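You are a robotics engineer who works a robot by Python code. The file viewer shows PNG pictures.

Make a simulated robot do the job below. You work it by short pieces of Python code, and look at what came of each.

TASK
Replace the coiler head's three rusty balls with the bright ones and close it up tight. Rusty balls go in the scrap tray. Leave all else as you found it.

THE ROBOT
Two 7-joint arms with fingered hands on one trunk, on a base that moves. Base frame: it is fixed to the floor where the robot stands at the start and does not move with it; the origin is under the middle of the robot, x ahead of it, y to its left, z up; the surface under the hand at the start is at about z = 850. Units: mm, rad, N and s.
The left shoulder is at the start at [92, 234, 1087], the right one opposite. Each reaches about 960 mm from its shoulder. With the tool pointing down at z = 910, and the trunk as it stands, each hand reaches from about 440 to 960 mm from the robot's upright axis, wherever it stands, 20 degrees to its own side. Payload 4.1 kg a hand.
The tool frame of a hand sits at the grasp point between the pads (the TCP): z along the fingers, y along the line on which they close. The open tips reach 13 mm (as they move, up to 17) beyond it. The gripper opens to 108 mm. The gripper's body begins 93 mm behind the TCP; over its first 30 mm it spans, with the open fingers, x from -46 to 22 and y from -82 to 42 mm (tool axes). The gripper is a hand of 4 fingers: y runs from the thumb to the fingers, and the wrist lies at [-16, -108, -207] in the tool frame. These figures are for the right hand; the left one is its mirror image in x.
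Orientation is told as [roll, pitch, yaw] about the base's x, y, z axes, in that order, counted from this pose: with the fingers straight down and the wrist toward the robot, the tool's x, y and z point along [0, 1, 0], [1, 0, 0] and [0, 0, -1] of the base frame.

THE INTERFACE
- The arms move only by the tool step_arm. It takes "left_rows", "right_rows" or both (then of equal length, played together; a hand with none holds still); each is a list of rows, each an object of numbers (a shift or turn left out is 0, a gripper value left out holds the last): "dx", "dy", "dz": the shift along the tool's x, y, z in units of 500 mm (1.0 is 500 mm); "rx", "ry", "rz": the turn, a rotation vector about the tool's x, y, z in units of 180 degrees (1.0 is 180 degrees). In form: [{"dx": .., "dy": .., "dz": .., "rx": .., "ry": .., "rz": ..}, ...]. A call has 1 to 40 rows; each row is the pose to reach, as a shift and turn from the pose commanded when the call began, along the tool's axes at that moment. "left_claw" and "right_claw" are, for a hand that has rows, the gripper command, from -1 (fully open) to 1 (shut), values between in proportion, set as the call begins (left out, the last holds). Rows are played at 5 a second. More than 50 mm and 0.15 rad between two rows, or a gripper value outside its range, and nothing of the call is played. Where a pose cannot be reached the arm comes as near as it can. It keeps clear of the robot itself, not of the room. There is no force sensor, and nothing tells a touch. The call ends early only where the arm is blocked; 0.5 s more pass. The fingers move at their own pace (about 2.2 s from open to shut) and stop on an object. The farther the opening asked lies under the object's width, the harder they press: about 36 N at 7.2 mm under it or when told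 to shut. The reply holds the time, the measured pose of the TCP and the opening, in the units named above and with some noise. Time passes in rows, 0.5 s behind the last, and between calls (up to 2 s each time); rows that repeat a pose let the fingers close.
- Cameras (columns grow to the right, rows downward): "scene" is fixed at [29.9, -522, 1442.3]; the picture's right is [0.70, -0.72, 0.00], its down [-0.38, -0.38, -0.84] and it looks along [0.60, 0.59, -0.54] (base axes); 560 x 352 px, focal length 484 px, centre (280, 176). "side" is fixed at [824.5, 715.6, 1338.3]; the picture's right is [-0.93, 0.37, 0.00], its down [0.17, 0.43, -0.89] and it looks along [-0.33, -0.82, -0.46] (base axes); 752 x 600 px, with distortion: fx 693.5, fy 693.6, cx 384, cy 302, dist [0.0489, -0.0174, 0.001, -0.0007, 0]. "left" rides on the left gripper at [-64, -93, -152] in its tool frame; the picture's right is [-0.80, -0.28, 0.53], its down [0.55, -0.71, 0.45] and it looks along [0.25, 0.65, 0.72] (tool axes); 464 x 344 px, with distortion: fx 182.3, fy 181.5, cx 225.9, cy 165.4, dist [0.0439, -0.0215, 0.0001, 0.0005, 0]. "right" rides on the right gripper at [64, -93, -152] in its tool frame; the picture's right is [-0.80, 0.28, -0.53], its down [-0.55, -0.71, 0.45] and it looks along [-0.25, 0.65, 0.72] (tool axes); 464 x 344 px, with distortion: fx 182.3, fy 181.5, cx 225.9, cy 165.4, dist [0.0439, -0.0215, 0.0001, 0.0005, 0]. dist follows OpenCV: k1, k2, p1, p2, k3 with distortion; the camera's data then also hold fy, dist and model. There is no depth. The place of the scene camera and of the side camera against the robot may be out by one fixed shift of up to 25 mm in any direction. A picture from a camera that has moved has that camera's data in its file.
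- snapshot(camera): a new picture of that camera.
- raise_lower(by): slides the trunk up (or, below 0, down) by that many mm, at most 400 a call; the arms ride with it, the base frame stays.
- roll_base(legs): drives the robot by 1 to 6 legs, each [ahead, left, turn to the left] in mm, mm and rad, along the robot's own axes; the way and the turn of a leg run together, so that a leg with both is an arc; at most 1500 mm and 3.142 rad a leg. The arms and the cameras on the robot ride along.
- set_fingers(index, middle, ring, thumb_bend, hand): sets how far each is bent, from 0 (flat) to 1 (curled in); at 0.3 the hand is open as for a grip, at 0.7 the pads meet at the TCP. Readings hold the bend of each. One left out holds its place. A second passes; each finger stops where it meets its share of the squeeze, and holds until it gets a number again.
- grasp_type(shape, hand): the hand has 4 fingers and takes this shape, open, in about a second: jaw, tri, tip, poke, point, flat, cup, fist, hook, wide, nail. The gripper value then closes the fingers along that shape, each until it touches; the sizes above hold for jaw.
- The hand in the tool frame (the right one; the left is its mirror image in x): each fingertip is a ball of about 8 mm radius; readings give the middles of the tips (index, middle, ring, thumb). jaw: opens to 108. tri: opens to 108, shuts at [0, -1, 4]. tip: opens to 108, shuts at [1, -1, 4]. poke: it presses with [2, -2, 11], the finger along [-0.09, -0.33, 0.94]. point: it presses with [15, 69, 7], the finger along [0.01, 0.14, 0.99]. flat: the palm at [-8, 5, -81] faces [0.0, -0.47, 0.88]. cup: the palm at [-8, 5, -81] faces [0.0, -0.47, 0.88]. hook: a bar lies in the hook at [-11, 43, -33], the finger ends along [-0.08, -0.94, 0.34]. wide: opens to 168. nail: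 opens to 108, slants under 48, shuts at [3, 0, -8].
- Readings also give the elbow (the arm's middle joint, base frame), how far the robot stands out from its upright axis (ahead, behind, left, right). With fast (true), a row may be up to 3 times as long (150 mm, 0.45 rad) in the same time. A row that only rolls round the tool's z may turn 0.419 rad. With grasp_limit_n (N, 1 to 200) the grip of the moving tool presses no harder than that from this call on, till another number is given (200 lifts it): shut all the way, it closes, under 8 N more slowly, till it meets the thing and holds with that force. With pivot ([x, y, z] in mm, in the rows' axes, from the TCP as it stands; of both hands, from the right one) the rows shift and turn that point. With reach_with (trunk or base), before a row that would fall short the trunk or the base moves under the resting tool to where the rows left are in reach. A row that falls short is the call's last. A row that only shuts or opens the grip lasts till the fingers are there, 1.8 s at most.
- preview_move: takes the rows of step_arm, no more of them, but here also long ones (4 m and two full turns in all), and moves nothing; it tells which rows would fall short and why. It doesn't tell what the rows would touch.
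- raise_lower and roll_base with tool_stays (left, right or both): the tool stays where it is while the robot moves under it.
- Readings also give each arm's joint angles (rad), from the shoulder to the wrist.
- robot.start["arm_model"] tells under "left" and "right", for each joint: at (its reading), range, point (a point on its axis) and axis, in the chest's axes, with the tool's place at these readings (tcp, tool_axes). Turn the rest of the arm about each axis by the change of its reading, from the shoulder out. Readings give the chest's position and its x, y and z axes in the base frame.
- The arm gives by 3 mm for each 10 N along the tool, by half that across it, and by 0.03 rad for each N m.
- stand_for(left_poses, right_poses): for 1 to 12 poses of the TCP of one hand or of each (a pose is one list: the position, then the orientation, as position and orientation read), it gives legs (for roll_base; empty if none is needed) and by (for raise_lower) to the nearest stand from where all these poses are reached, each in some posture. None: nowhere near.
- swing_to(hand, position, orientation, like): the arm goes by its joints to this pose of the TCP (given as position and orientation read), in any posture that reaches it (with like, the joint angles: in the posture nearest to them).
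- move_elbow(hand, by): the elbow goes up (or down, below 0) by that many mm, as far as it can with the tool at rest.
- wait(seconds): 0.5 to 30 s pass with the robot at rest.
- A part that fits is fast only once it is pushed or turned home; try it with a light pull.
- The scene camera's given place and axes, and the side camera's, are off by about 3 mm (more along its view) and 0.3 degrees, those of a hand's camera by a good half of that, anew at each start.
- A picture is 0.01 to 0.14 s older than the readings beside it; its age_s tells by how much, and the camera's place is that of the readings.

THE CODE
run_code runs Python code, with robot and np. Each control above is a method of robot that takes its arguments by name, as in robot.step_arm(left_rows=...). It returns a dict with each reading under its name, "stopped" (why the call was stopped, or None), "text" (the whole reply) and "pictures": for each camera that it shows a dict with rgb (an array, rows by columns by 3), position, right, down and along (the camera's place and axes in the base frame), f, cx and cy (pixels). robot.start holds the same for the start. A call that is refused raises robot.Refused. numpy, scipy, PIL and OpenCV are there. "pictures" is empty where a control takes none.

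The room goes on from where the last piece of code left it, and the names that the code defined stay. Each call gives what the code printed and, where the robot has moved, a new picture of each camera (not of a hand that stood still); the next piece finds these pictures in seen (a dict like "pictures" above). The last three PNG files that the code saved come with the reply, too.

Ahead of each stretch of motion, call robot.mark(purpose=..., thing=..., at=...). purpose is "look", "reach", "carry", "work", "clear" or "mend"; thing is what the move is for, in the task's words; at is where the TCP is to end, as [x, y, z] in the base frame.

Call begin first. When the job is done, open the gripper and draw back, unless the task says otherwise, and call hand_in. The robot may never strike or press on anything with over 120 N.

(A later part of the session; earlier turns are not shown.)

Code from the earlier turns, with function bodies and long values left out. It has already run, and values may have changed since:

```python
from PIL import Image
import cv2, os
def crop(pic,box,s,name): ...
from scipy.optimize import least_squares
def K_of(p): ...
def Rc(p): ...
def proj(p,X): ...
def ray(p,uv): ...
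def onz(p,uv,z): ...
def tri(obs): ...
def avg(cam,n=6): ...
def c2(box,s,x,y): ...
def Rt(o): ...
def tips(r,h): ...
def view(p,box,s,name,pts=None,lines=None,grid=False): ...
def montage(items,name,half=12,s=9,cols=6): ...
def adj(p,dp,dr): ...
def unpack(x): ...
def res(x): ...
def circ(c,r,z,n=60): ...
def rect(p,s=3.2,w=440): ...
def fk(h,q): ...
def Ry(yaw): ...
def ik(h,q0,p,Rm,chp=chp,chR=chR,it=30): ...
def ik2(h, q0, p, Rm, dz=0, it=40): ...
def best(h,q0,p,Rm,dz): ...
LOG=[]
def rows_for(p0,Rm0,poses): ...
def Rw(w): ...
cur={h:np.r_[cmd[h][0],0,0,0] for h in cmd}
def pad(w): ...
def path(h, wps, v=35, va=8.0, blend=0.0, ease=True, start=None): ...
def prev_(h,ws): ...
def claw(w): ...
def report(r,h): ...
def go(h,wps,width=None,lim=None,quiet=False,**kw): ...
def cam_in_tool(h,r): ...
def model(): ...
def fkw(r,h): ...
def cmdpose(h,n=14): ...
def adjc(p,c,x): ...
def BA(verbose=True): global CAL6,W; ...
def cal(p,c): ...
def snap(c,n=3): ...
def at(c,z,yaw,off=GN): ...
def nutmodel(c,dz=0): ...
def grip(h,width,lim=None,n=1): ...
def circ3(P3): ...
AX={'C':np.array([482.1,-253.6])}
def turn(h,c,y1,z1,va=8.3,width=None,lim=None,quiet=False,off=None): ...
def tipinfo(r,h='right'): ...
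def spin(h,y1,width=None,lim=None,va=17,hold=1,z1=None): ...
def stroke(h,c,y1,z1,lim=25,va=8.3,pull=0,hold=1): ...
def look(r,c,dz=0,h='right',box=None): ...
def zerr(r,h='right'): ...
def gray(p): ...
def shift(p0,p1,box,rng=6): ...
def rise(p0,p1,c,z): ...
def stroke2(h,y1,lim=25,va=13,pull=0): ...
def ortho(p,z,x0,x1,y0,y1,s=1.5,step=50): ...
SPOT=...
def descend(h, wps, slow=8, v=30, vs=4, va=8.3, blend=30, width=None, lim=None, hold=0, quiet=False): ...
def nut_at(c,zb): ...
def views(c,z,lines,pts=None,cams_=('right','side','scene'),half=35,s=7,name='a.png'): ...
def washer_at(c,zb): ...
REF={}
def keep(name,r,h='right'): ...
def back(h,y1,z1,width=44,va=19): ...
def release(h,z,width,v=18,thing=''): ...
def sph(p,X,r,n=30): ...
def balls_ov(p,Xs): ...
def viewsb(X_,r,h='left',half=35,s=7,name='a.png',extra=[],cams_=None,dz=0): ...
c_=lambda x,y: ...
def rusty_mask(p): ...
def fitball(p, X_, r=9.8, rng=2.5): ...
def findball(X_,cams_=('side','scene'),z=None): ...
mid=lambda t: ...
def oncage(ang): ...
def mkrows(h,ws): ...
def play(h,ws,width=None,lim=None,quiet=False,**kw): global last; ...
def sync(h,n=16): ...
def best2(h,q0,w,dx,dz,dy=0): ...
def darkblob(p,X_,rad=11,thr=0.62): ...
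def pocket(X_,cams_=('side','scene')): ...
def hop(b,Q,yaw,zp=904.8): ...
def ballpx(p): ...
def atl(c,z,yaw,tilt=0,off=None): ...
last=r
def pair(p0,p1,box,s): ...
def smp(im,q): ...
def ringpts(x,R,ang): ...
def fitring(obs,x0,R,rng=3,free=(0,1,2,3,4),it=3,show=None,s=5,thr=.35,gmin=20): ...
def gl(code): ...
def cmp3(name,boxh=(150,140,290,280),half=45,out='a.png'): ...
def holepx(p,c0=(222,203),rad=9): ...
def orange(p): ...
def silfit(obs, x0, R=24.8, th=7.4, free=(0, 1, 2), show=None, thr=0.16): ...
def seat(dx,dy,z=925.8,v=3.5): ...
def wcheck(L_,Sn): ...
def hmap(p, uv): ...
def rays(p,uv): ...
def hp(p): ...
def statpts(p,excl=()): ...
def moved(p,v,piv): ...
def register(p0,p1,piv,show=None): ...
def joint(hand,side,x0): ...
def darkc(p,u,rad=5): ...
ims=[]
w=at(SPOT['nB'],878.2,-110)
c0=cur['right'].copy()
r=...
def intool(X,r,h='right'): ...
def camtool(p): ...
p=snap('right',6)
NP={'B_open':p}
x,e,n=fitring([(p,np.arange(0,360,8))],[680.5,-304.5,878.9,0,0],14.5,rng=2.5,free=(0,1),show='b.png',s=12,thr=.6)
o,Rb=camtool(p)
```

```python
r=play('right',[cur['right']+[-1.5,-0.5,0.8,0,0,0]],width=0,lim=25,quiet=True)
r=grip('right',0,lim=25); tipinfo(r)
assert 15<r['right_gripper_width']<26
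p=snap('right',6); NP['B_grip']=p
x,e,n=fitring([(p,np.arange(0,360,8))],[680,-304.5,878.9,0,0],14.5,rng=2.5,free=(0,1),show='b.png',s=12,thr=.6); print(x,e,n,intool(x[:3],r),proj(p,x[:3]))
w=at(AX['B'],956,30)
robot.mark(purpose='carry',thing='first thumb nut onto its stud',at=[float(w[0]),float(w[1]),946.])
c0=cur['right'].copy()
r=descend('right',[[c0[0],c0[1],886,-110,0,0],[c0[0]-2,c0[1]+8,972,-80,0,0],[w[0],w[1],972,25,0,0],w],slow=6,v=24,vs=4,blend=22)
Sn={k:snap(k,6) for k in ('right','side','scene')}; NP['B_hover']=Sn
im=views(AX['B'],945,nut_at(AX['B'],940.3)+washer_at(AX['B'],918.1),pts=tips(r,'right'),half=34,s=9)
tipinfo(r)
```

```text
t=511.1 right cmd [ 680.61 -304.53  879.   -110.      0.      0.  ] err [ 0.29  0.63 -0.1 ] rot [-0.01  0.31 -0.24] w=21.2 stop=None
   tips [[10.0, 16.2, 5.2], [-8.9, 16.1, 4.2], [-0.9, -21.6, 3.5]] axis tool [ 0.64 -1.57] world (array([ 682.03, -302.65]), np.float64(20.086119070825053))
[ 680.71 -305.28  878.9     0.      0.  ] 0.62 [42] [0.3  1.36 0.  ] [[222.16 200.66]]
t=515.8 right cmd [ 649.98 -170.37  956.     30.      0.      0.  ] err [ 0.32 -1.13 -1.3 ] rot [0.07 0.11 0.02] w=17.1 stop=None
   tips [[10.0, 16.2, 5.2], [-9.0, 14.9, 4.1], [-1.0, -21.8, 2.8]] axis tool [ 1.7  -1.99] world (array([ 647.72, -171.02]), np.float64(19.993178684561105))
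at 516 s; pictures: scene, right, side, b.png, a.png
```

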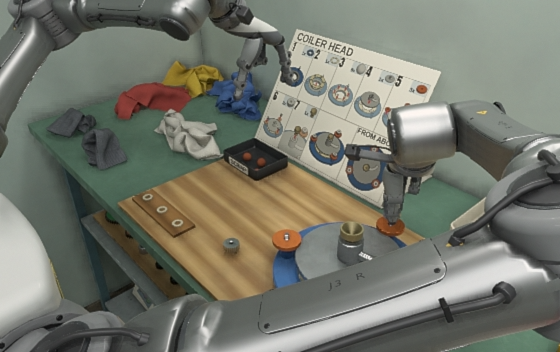

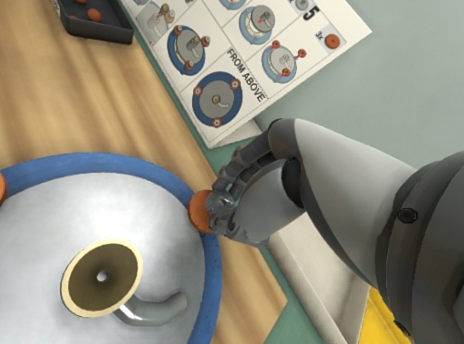

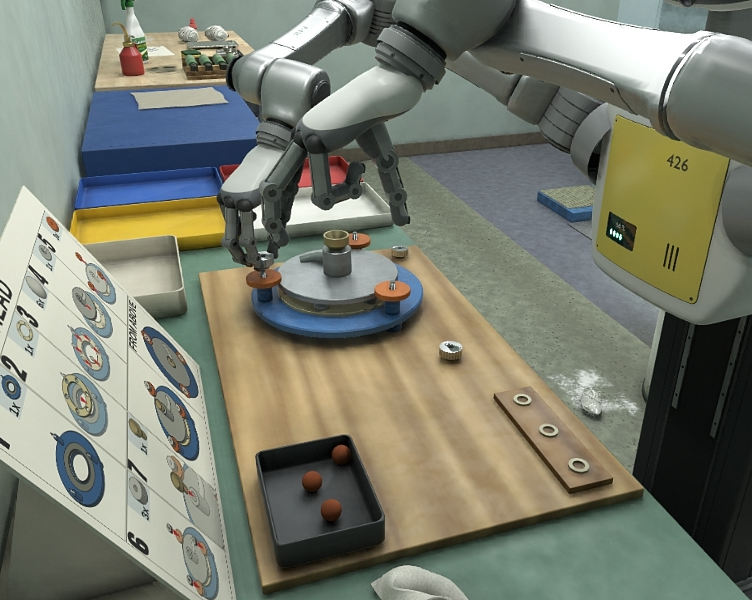

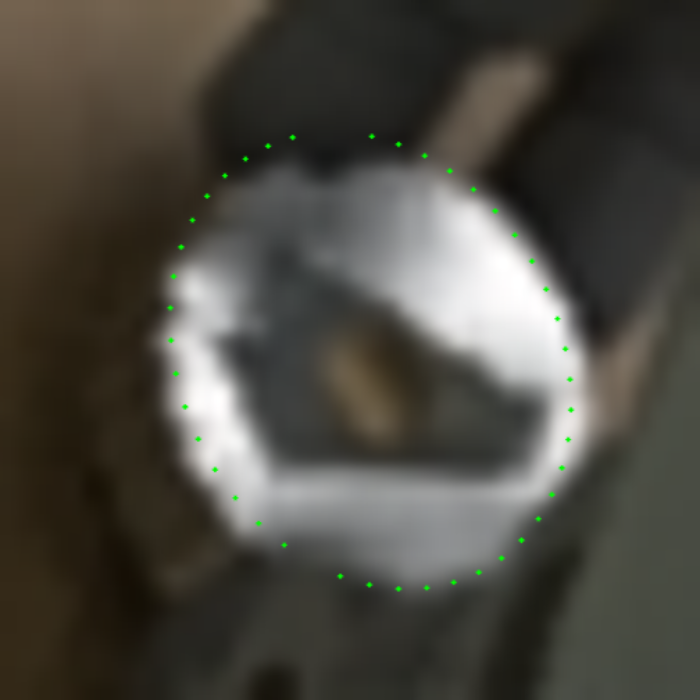

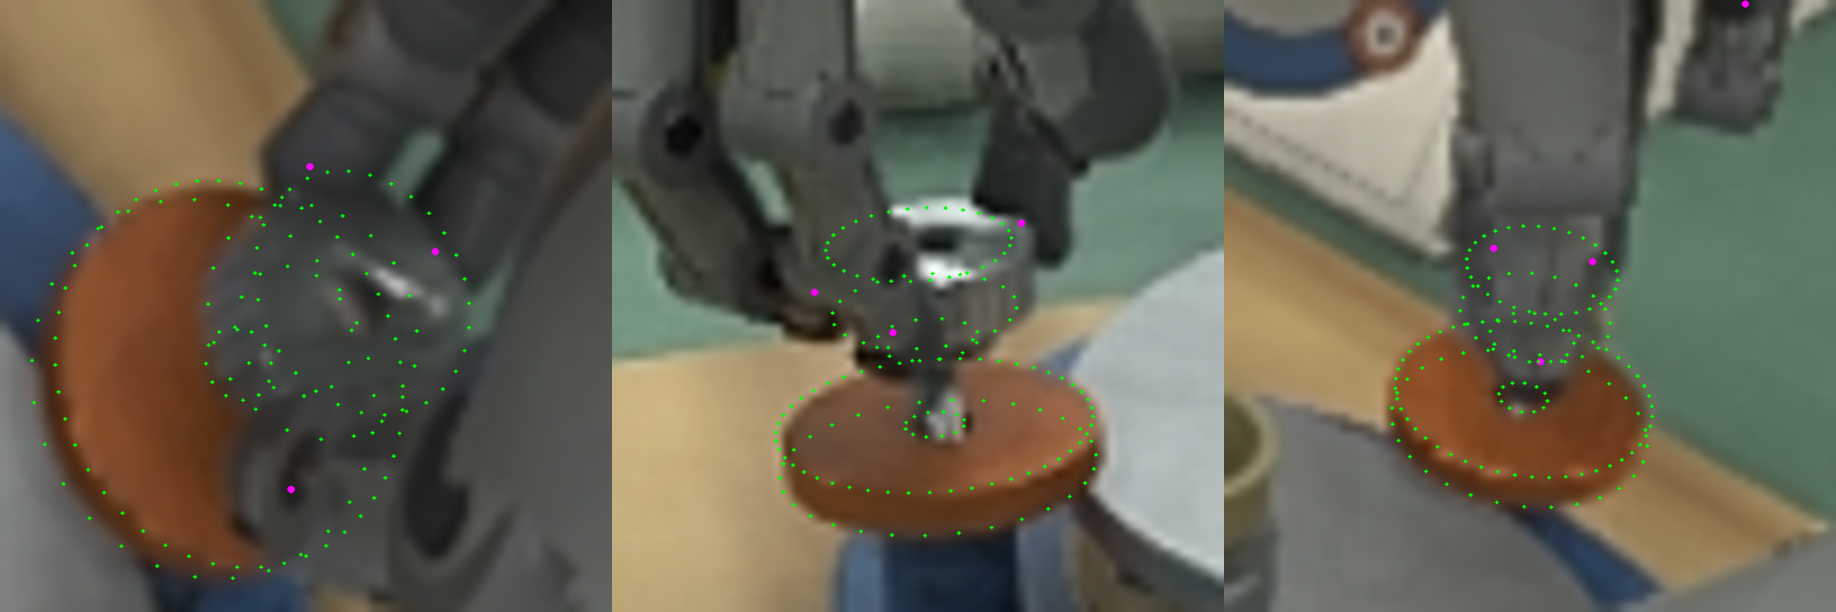

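```python
def zoom(p,c,half=22,s=16,gam=None,lines=None,pts=None):
    q=dict(p); x0,y0=int(c[0])-half,int(c[1])-half
    if gam:
        sub=p['rgb'][y0:y0+2*half,x0:x0+2*half].astype(float); lo,hi=np.percentile(sub,1),np.percentile(sub,gam)
        q['rgb']=np.clip((p['rgb']-lo)/(hi-lo)*255,0,255).astype(np.uint8)
    im=view(q,(x0,y0,x0+2*half,y0+2*half),s,None,lines=lines,pts=pts)
    for i in range(0,2*half):
        if (x0+i)%5==0: cv2.putText(im,str(x0+i),(int((i+.5)*s)-12,14),0,.4,(0,255,255),1); cv2.line(im,(int((i+.5)*s),16),(int((i+.5)*s),26),(0,255,255),1)
        if (y0+i)%5==0: cv2.putText(im,str(y0+i),(0,int((i+.5)*s)+4),0,.4,(0,255,255),1); cv2.line(im,(26,int((i+.5)*s)),(36,int((i+.5)*s)),(0,255,255),1)
    return im
Sn={k:snap(k,16) for k in ('right','side','scene')}
u=proj(Sn['side'],np.r_[AX['B'],943])[0]
Image.fromarray(np.hstack([zoom(NP['B_grip'],(221,203),gam=80),zoom(Sn['right'],(221,203),gam=90),zoom(Sn['side'],u)])).save('a.png')
ws_=silfit([(Sn['side'],None),(Sn['scene'],None)],[650.5,-169.7,925.5],show='c.png'); print(ws_)
wh=silfit([(Sn['right'],None)],[650.5,-169.7,925.4],free=(0,1),show='b.png'); print(wh)
for z in (925.4,936,955,956): print(z,proj(Sn['side'],np.r_[ws_[0][:2],z]),proj(Sn['right'],np.r_[wh[0][:2],z]))
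```

```text
(array([ 649.99, -169.71,  925.12]), np.float64(0.19), [48, 54])
(array([ 651.46, -170.9 ,  925.4 ]), np.float64(0.25), [34])
925.4 [[263.25 275.75]] [[209.51 209.19]]
936 [[262.65 269.02]] [[213.97 206.59]]
955 [[261.56 256.77]] [[222.85 201.42]]
956 [[261.5  256.12]] [[223.36 201.13]]
at 516 s; pictures: c.png, b.png
```

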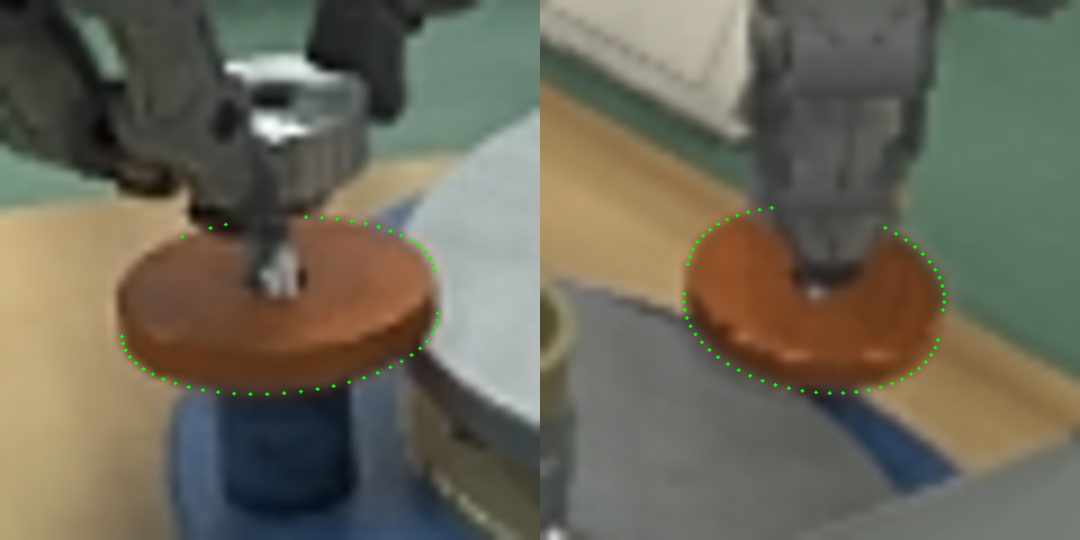

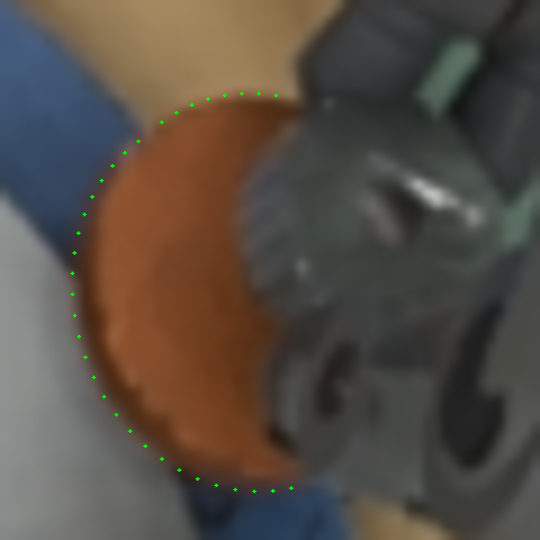

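View a.png

```text
The path a.png is not an absolute path, it should start with `/`. Maybe you meant /a.png?
```

```python
Image.fromarray(np.hstack([zoom(NP['B_grip'],(221,203),half=20,gam=80),zoom(Sn['right'],(221,203),half=20,gam=90),zoom(Sn['side'],u,half=20)])).save('z1.png')
```

```text
at 516 s; pictures: z1.png
```

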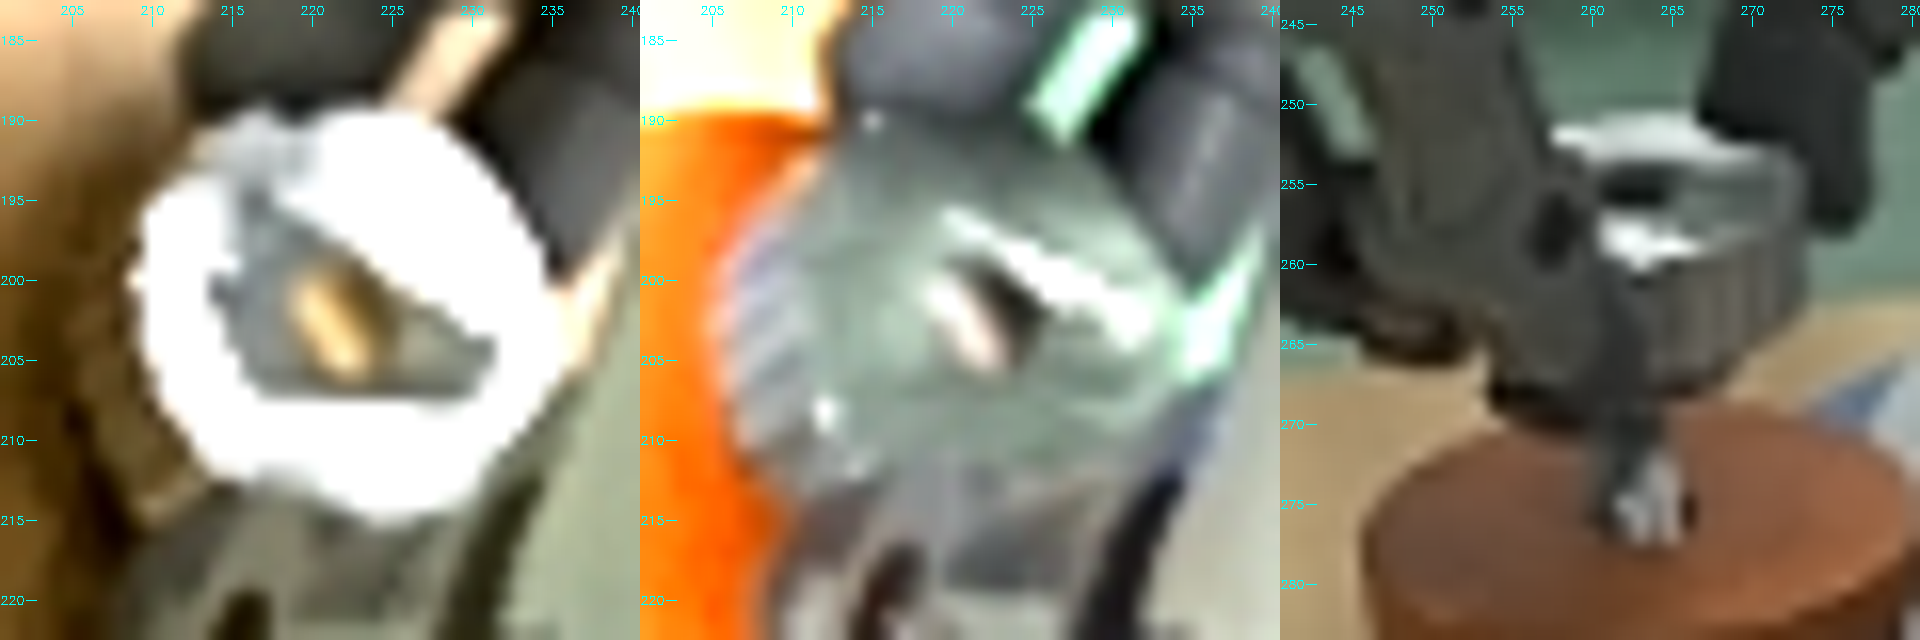

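```python
def nutoff(Sn,uvh,uvs,cs,ch,z0=956):
    f=lambda v:np.r_[(proj(Sn['right'],np.r_[ch[:2]+v[:2],v[2]])[0]-uvh),(proj(Sn['side'],np.r_[cs[:2]+v[:2],v[2]])[0]-uvs)]
    so=least_squares(f,[0,0,z0]); return so.x,so.fun
print(nutoff(Sn,[222.2,202.4],[262.55,255.2],ws_[0],wh[0]))
print(r['right_position'], zerr(r))
```

```text
(array([ -2.14,  -0.47, 956.53]), array([ 0.3 , -0.05,  0.34,  0.22]))
[650.3, -171.5, 954.7] (np.float64(-1.2999999999999545), np.float64(-1.0))
at 516 s; pictures: none, as the robot has not moved
```

```python
r=seat(1.8,0.4,946.0,v=2.5)
print(zerr(r)); tipinfo(r)
Sn={k:snap(k,10) for k in ('right','side')}
u=proj(Sn['side'],np.r_[AX['B'],943])[0]
Image.fromarray(np.hstack([zoom(Sn['right'],(221,203),half=20,gam=90),zoom(Sn['side'],u,half=20)])).save('z1.png')
for z in (942.9,947.1,952.4): print(z,proj(Sn['side'],np.r_[ws_[0][:2],z]))
```

```text
t=517.3 right cmd [ 651.78 -169.97  946.     30.      0.      0.  ] err [ 1.22  0.27 -0.3 ] rot [ 0.13  0.01 -0.15] w=17.0 stop=None
(np.float64(-0.2999999999999545), np.float64(0.5))
   tips [[10.0, 16.2, 5.2], [-9.0, 14.9, 4.1], [-1.0, -21.8, 2.8]] axis tool [ 1.7  -1.99] world (array([ 650.43, -169.21]), np.float64(19.995115860859627))
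942.9 [[262.26 264.59]]
947.1 [[262.02 261.89]]
952.4 [[261.71 258.46]]
at 517 s; pictures: scene, right, side, z1.png
```

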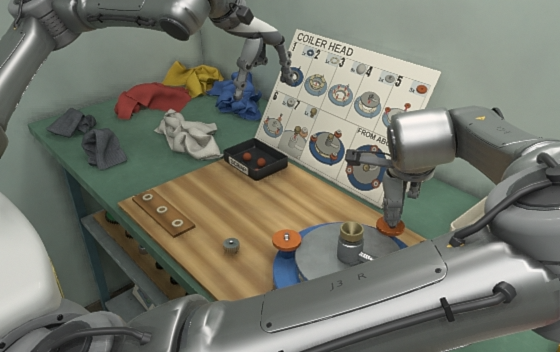

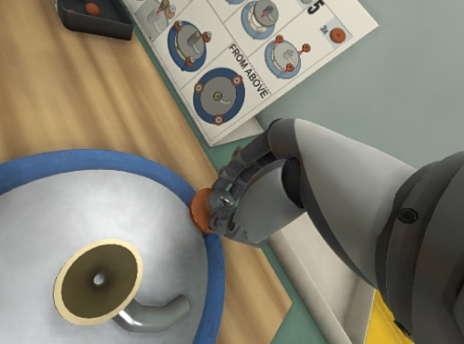

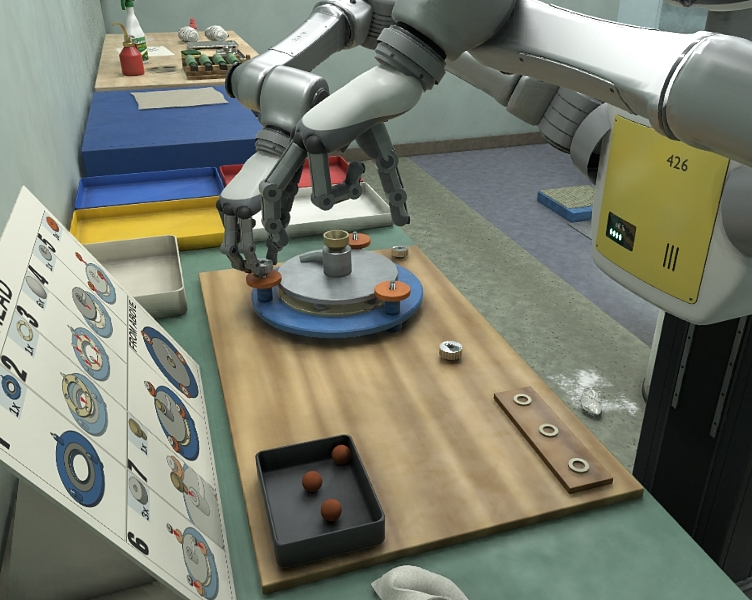

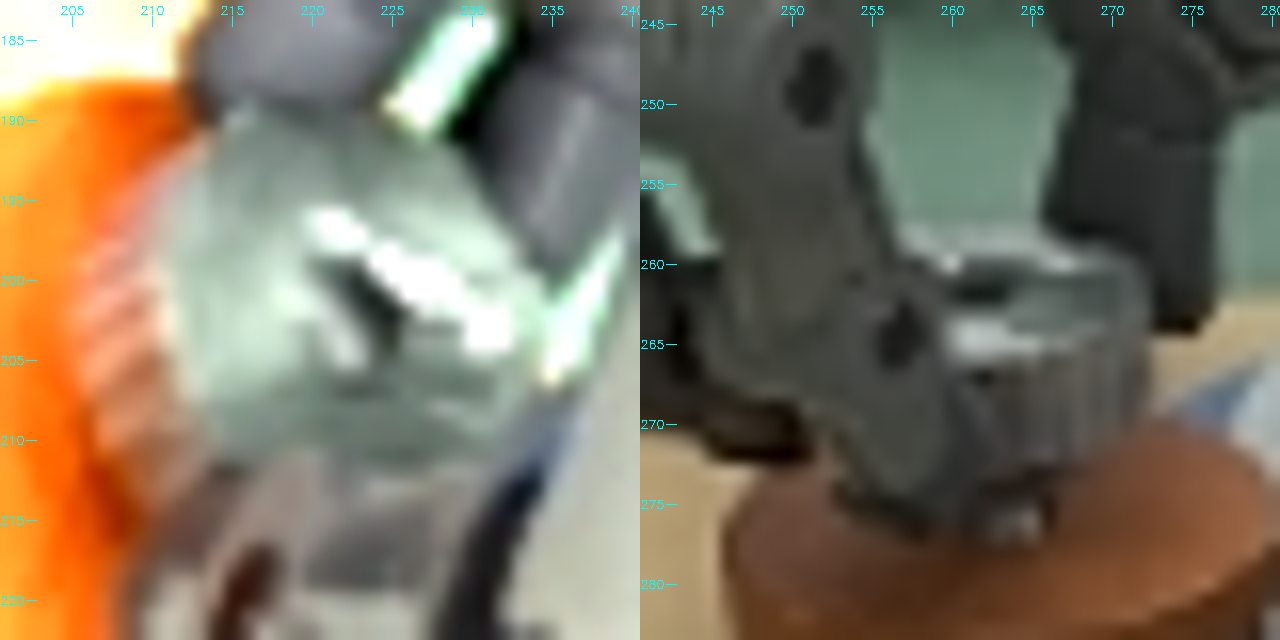

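```python
def first_stroke(c1,off0,off1,y1,zp,z1,va=8.3):
    w0=cur['right'].copy(); y0=w0[3]
    c0=w0[:2]+(Ry(np.radians(y0))@np.r_[off0,0])[:2]
    n=int(np.ceil(abs(y1-y0)/va+1)); wt=np.ones(n); wt[0]=.4; wt[-1]=.6; u=np.cumsum(wt)/wt.sum()
    ws=[]
    for i,t in enumerate(u):
        k=min(1,t*2); z=w0[2]+(zp-w0[2])*min(1,(i+1)/3)+(z1-zp)*t
        ws.append(at(c0+(np.array(c1)-c0)*k,z,y0+(y1-y0)*t,off=np.array(off0)+(np.array(off1)-off0)*t))
    t=prev_('right',ws)
    if 'every row' not in t: print(t); raise RuntimeError('reach')
    return ws
def nutview(L_,n=10,name='z1.png',half=20):
    Sn={k:snap(k,n) for k in ('right','side','scene')}; c=WS[L_]
    ims=[zoom(Sn['right'],(221,203),half=half,gam=90)]
    for k in ('side','scene'):
        u=proj(Sn[k],np.r_[c[:2],938])[0]
        if 0<u[1]-half and u[1]+half<Sn[k]['rgb'].shape[0]: ims.append(zoom(Sn[k],u,half=half,lines=[circ(c[:2],14.5,942.9,24)]))
    Image.fromarray(np.hstack(ims)).save(name); return Sn
WS={'B':np.array([650.2,-169.7]),'A':np.array([494.4,-64.9]),'C':np.array([481.8,-253.3])}
ws=first_stroke([650.7,-170.0],np.array([0.7,-1.6]),[0.3,-1.0],-285,944.6,943.8)
robot.mark(purpose='work',thing='first thumb nut',at=[float(x) for x in ws[-1][:3]])
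r=play('right',ws)
print(zerr(r)); tipinfo(r)
Sn=nutview('B')
```

```text
t=525.6 right cmd [ 651.25 -169.11  943.8  -285.      0.      0.  ] err [ 0.35  0.41 -0.7 ] rot [ 0.04  0.17 -0.11] w=17.6 stop=None
(np.float64(-0.6999999999999318), np.float64(0.8000000000001819))
   tips [[10.2, 15.4, 5.6], [-10.1, 15.1, 4.2], [-1.0, -21.8, 2.8]] axis tool [ 0.3  -1.91] world (array([ 650.8 , -170.46]), np.float64(19.93696958910639))
at 526 s; pictures: scene, right, side, z1.png
```

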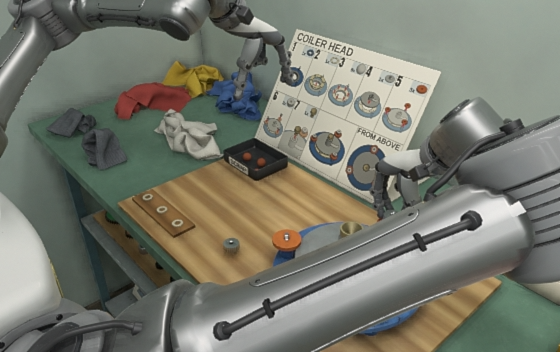

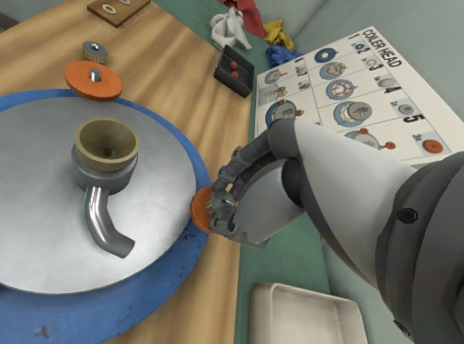

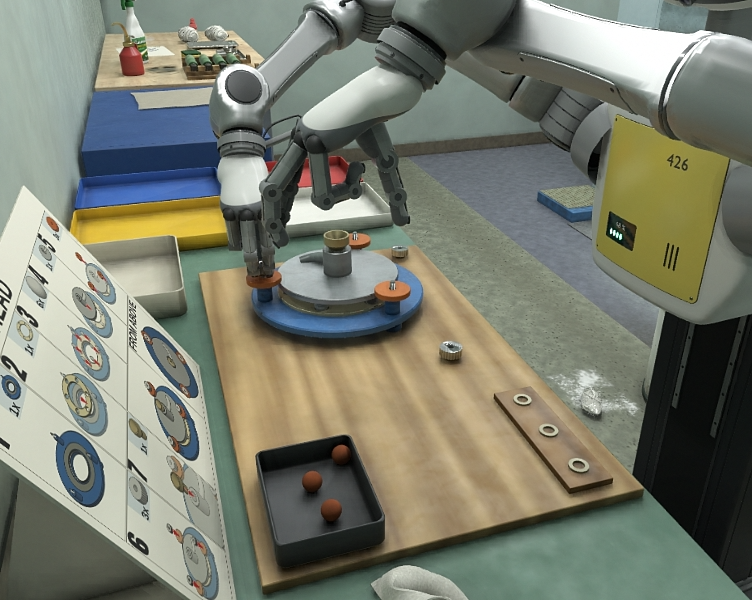

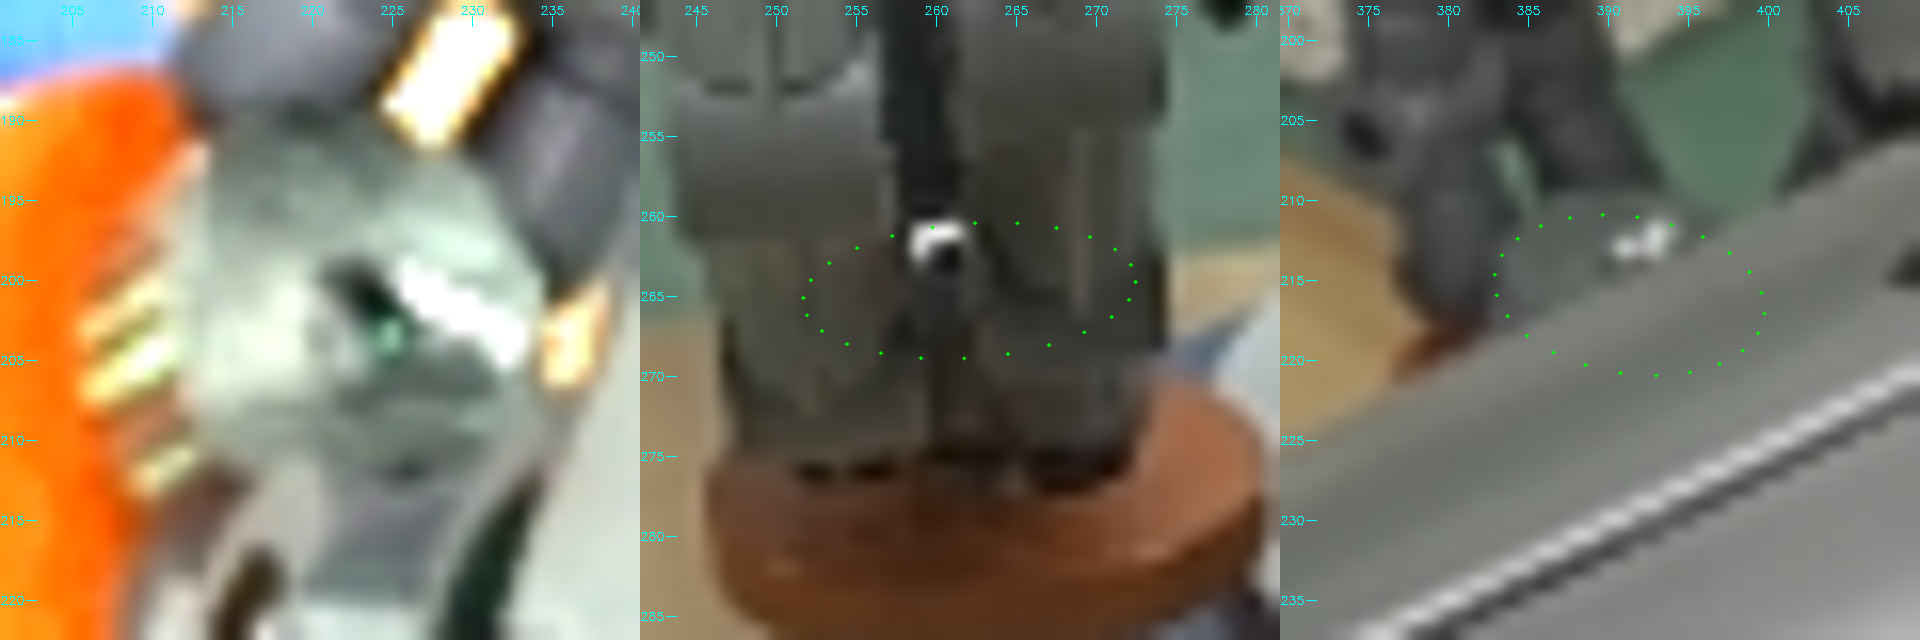

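```python
s0=snap('side',10); z0=zerr(last)
r=play('right',[cur['right']+[0,0,2,0,0,0],cur['right']+[0,0,3.5,0,0,0]])
print(z0,zerr(r))
Sn=nutview('B')
print(shift(s0,Sn['side'],(246,240,275,272),4))
```

```text
t=526.5 right cmd [ 651.25 -169.11  947.3  -285.      0.      0.  ] err [ 0.65  0.01 -2.5 ] rot [0.06 0.22 0.11] w=17.6 stop=None
(np.float64(-0.6999999999999318), np.float64(0.8000000000001819)) (np.float64(-2.5), np.float64(-2.0))
(array([ 0.  , -0.12]), 0.9661826491355896)
at 527 s; pictures: scene, side, z1.png
```

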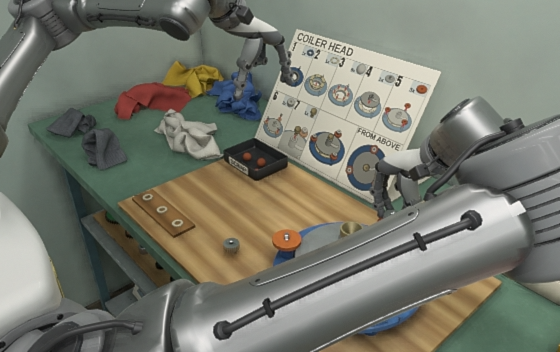

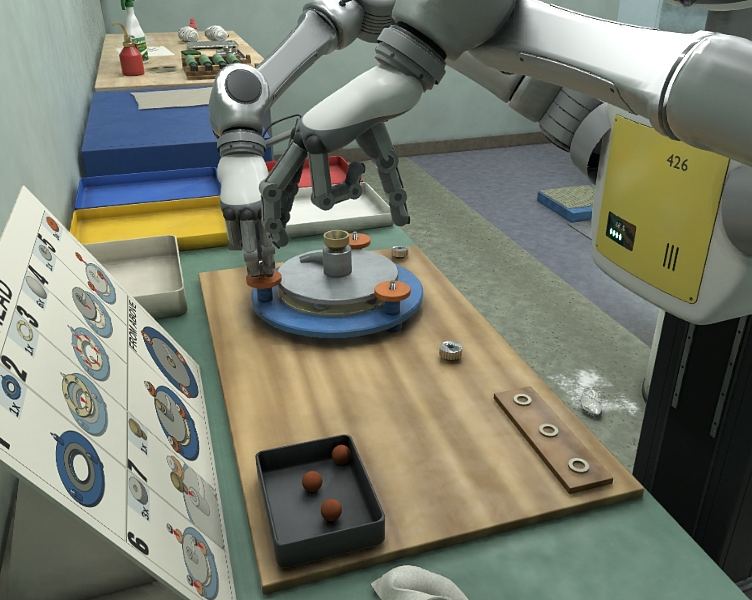

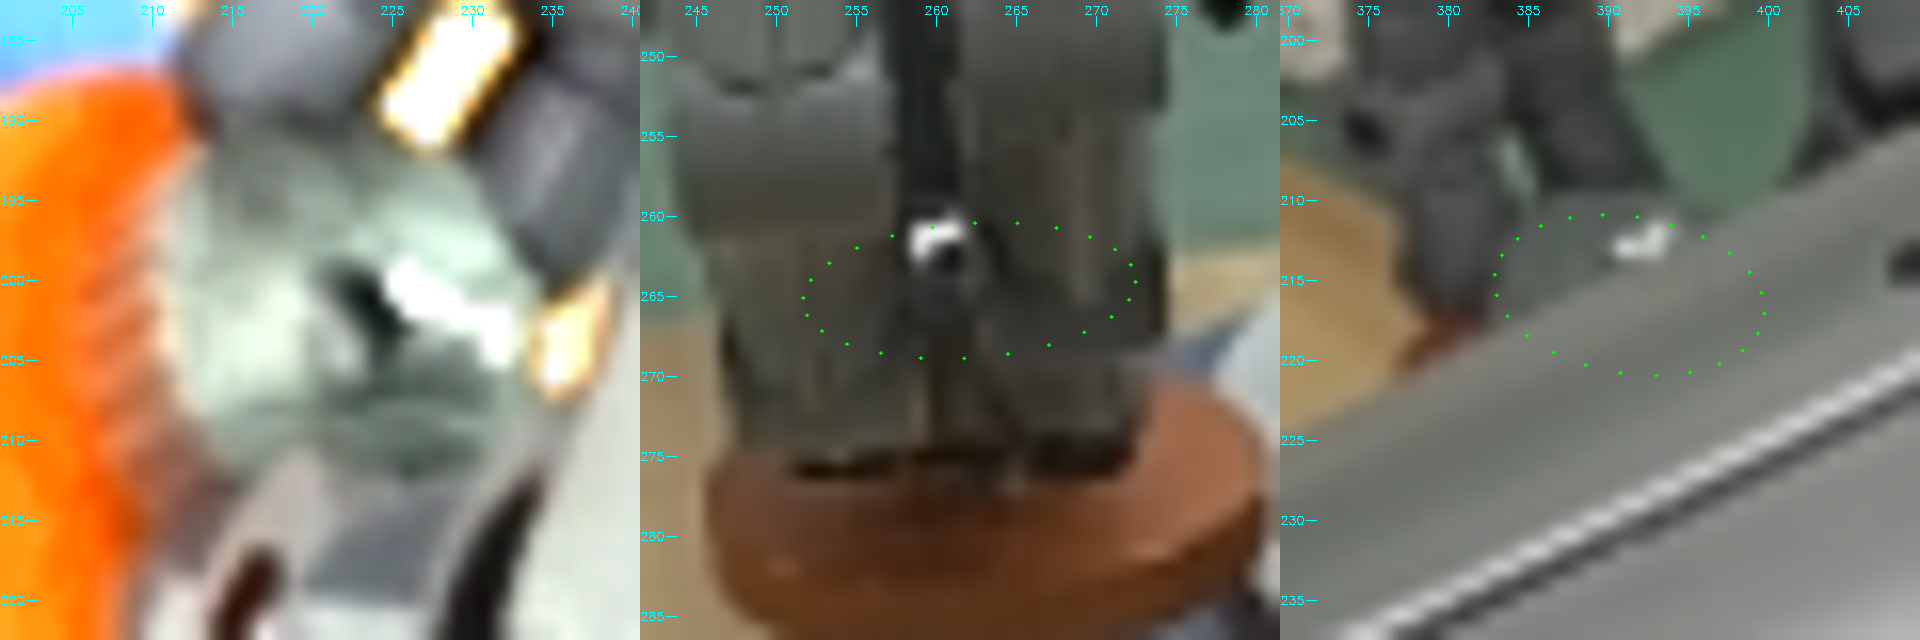

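```python
def back2(c,y1,z1,width=42,va=19):
    w0=cur['right'].copy(); w1=w0.copy(); w1[:2]=c; w1[2]=z1; w2=w1.copy(); w2[3]=y1
    ws=[w0,w1]+path('right',[w2],va=va,start=w1)
    t=prev_('right',ws)
    if 'every row' not in t: print(t); raise RuntimeError('reach')
    return play('right',ws,width,quiet=True)
def yawerr(r): return (np.degrees(r['right_orientation'][2])-cur['right'][3]+180)%360-180
NH={}
cB=np.array([650.7,-169.8])
for i,z in enumerate((944.6,943.7,942.9)):
    r=back2(cB,30,z)
    NH['B',i]=snap('side',10)
    r=stroke2('right',-285,lim=25,va=13)
    print('  yawerr',round(yawerr(r),2),zerr(r))
    if yawerr(r)>0.55: break
u=proj(NH['B',0],np.r_[WS['B'],938])[0]
Image.fromarray(np.hstack([zoom(NH['B',j],u,half=18,lines=[circ(WS['B'],14.5,942.9,24)]) for j in range(i+1)])).save('z2.png')
Sn=nutview('B')
```

```text
t=539.7 right cmd [ 650.7 -169.8  944.6 -285.     0.     0. ] err [ 1.  -0.2 -0.1] rot [ 0.17 -0.04  0.23] w=21.8 stop=None
  yawerr 0.23 (np.float64(-0.10000000000002274), np.float64(-0.9999999999998863))
t=552.3 right cmd [ 650.7 -169.8  943.7 -285.     0.     0. ] err [ 0.8 -0.7 -0.5] rot [ 0.02  0.29 -0.34] w=19.1 stop=None
  yawerr -0.34 (np.float64(-0.5), np.float64(-0.2999999999999545))
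t=564.7 right cmd [ 650.7 -169.8  942.9 -285.     0.     0. ] err [ 1.2 -0.9 -2. ] rot [ 0.23  0.18 -0.11] w=21.5 stop=None
  yawerr -0.11 (np.float64(-2.0), np.float64(-1.9999999999998863))
at 565 s; pictures: scene, right, side, z2.png, z1.png
```

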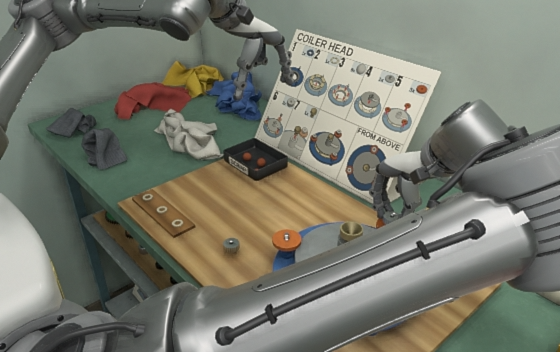

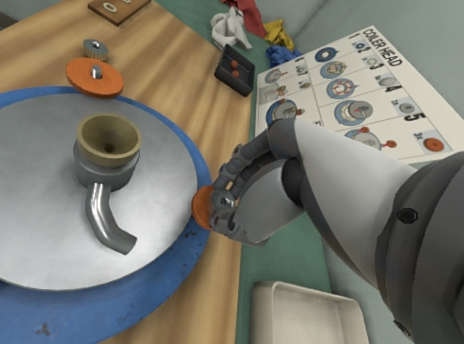

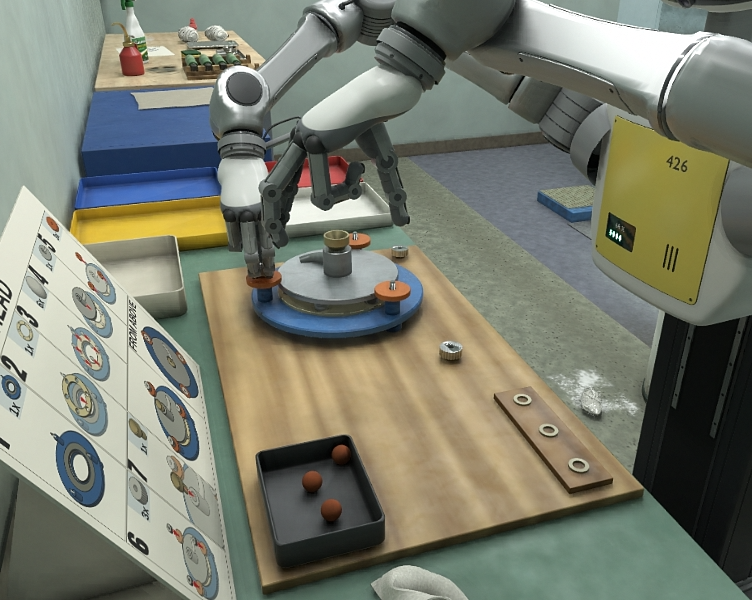

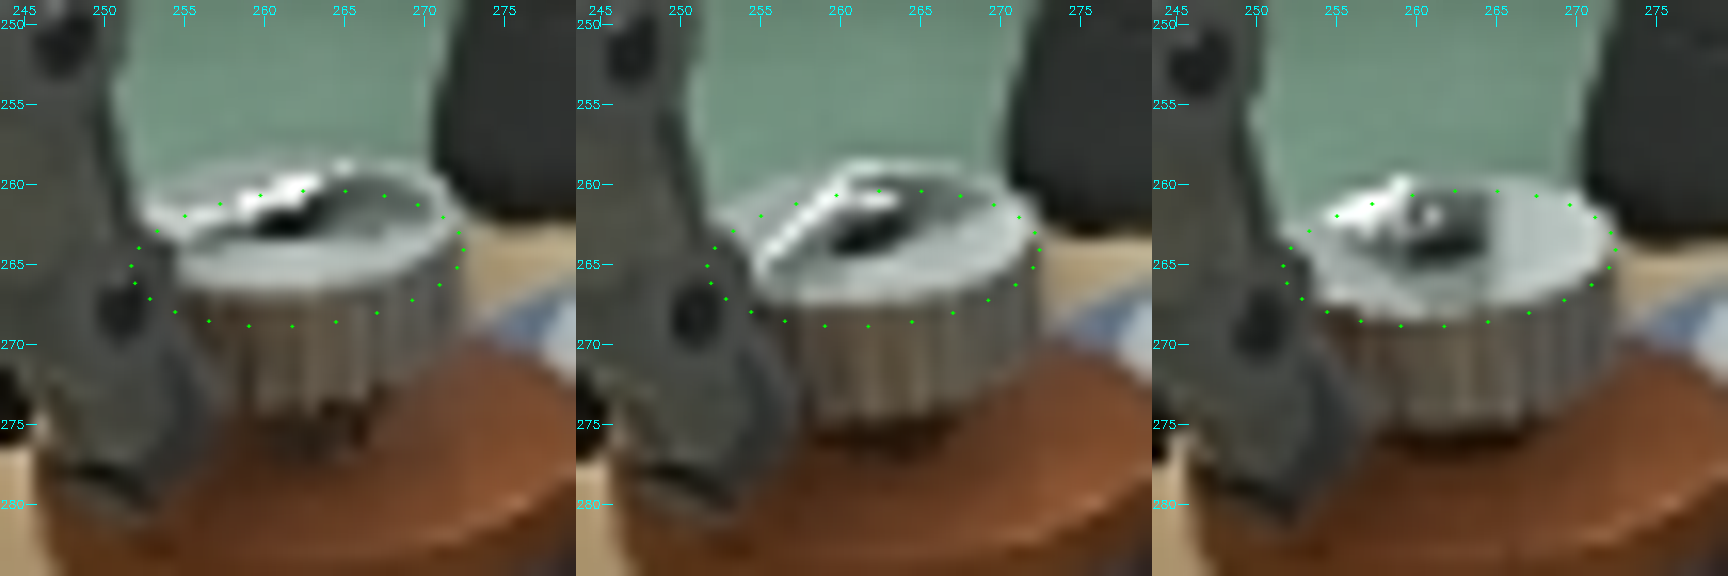

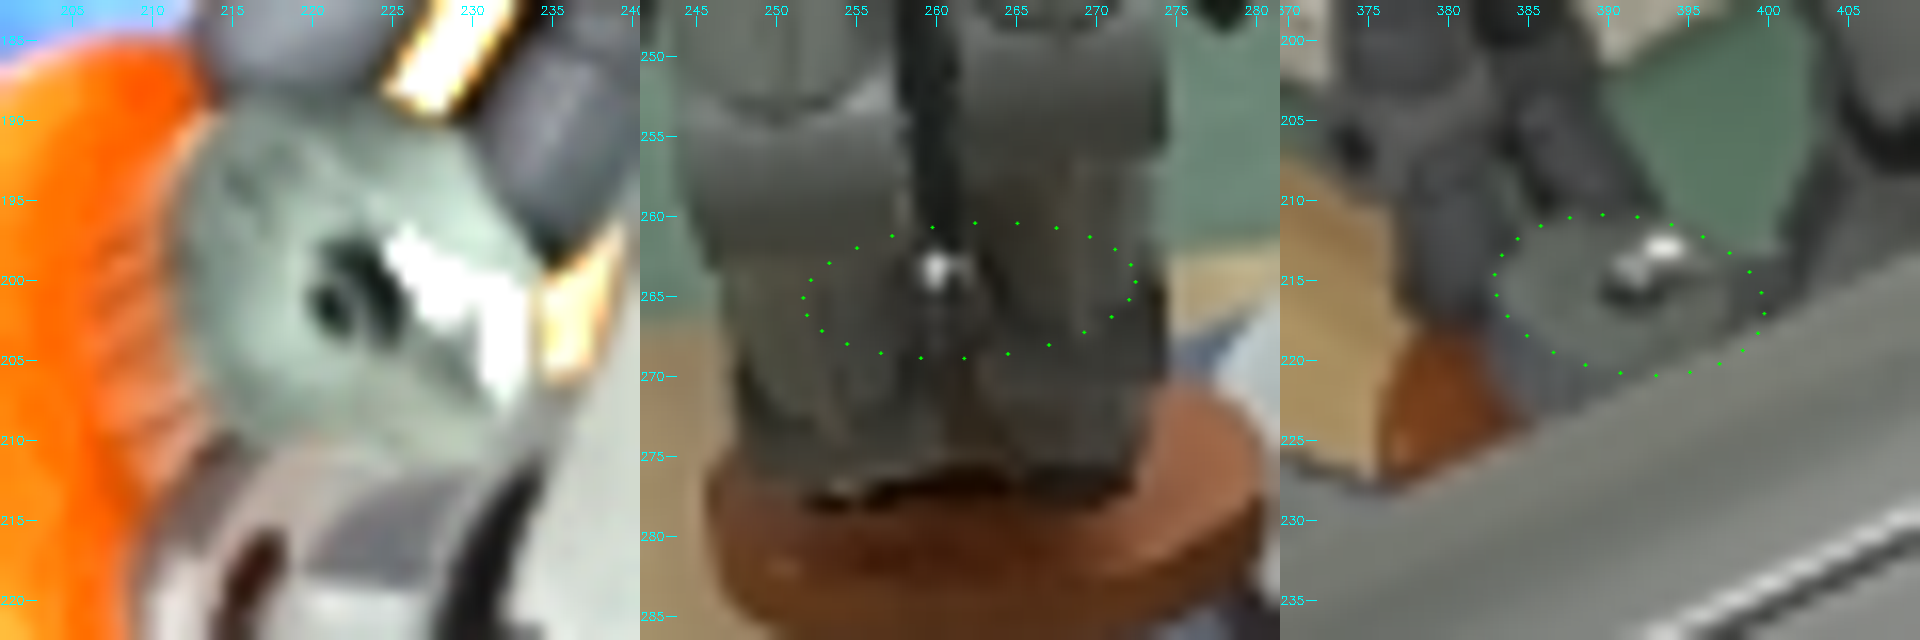

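```python
r=back2(cB,30,942.4)
NH['B',3]=snap('side',12)
ref=REF['wC_down']['side']
Image.fromarray(np.hstack([zoom(pp,u,half=18,lines=[circ(WS['B'],14.5,942.9,24)]) for pp in (NH['B',2],NH['B',3],ref)])).save('z2.png')
for j in range(4): print(j,shift(ref,NH['B',j],(258,265,273,279),4),shift(ref,NH['B',j],(264,258,273,270),4))
print(r['right_orientation'],yawerr(r))
```

```text
0 (array([ 0.12, -2.75]), 0.9071556925773621) (array([-0.38, -2.88]), 0.5714468955993652)
1 (array([ 0.  , -1.88]), 0.8956274390220642) (array([-0.5, -2. ]), 0.4584936201572418)
2 (array([ 0.12, -1.12]), 0.853497326374054) (array([-0.25, -1.  ]), 0.5279553532600403)
3 (array([ 0.25, -0.5 ]), 0.9311167001724243) (array([-1.62, -0.12]), 0.8160396814346313)
[-0.002, -0.003, 0.528] 0.2521715829074651
at 570 s; pictures: scene, right, side, z2.png
```

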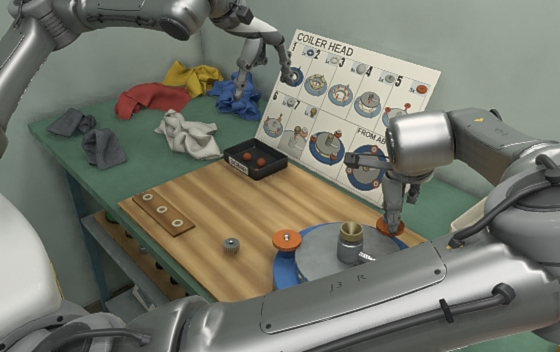

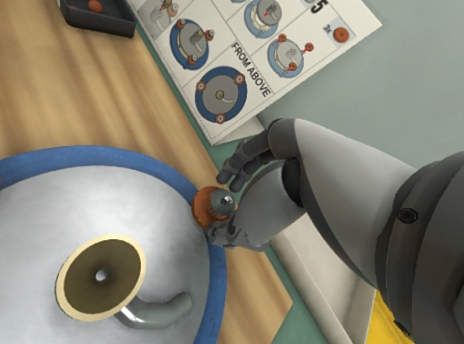

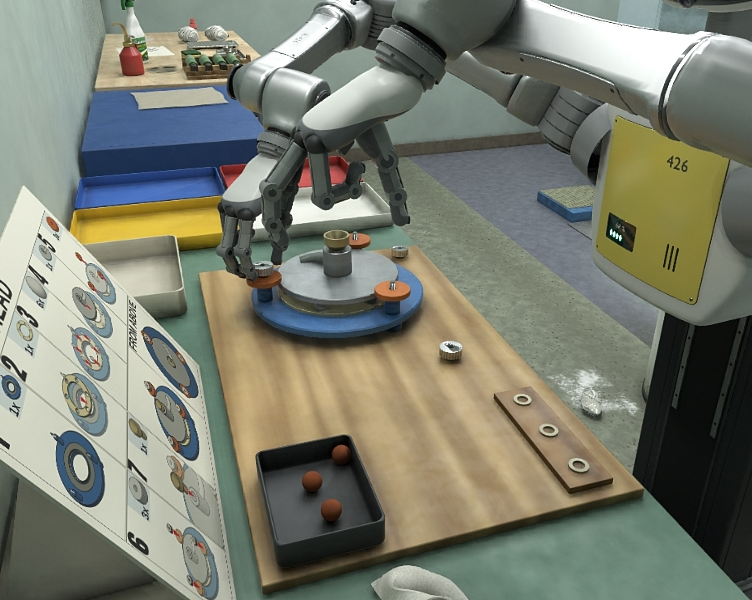

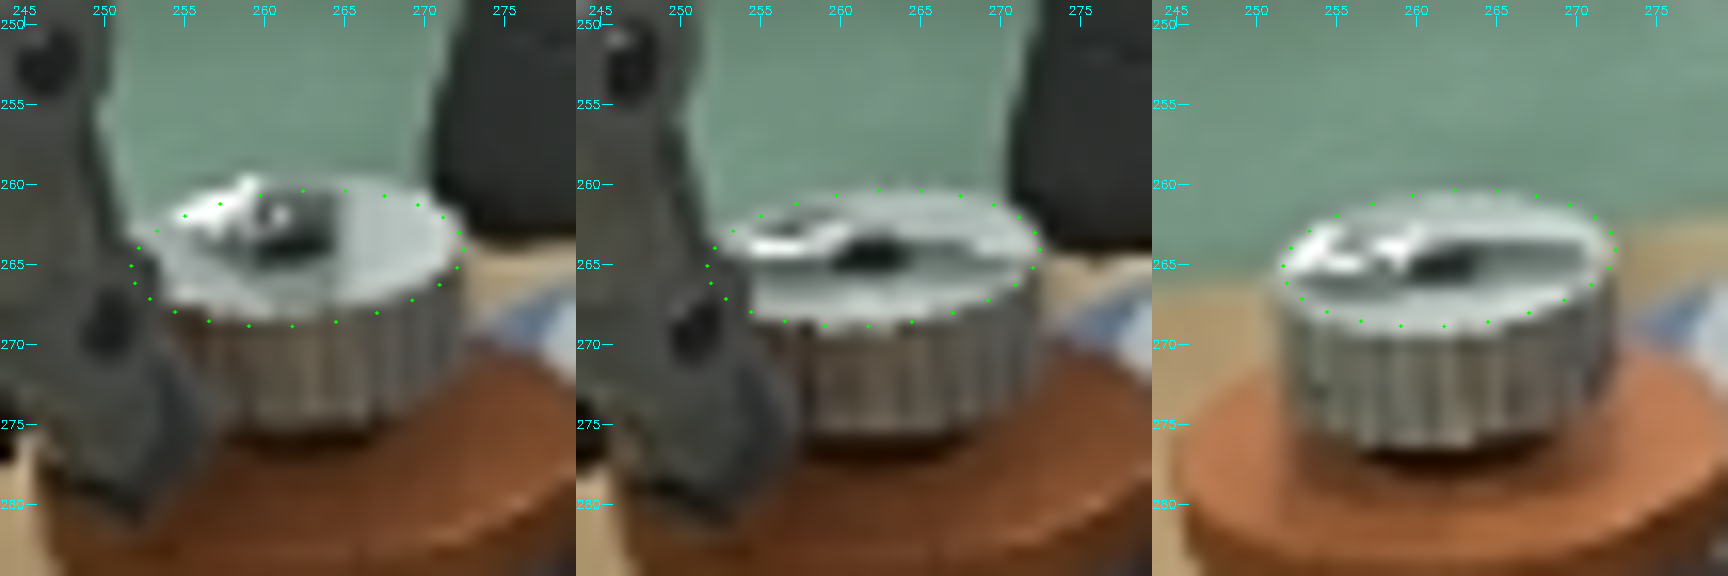

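```python
def last_stroke(yq,y1,lim=25,va=13,vs=4):
    w0=cur['right'].copy(); wq=w0.copy(); wq[3]=yq; w1=w0.copy(); w1[3]=y1
    n=int(np.ceil(abs(yq-w0[3])/va+1)); wt=np.ones(n); wt[0]=.5; wt[-1]=.6
    ws=[w0]+[w0+(wq-w0)*t for t in np.cumsum(wt)/wt.sum()]+path('right',[w1],va=vs,ease=False,start=wq)
    return play('right',ws,0,lim)
def camyaw(n=1):
    p=robot.snapshot(camera='right')['pictures']['right']; return (np.degrees(np.arctan2(camtool(p)[1][1,1],camtool(p)[1][0,1]))-cur['right'][3]+180)%360-180
print('free',camyaw())
r=last_stroke(-138,-162)
print('  yawerr',round(yawerr(r),2),camyaw(),zerr(r),r['right_joint angles']); tipinfo(r)
Sn=nutview('B')
```

```text
free 0.34869112508084754
t=575.7 right cmd [ 650.7 -169.8  942.4 -162.     0.     0. ] err [ 0.5  1.7 -1.6] rot [-0.07  0.22  0.08] w=19.7 stop=None
  yawerr 0.08 0.1865676983001947 (np.float64(-1.6000000000000227), np.float64(-2.1000000000000227)) [1.874, 0.578, -2.14, 0.812, -0.716, 1.974, 0.051]
   tips [[8.3, 19.1, 4.2], [-9.4, 16.2, 4.7], [-1.0, -18.5, 3.5]] axis tool [2.24 0.65] world (array([ 651.26, -170.43]), np.float64(19.422618759125996))
at 576 s; pictures: scene, right, side, z1.png
```

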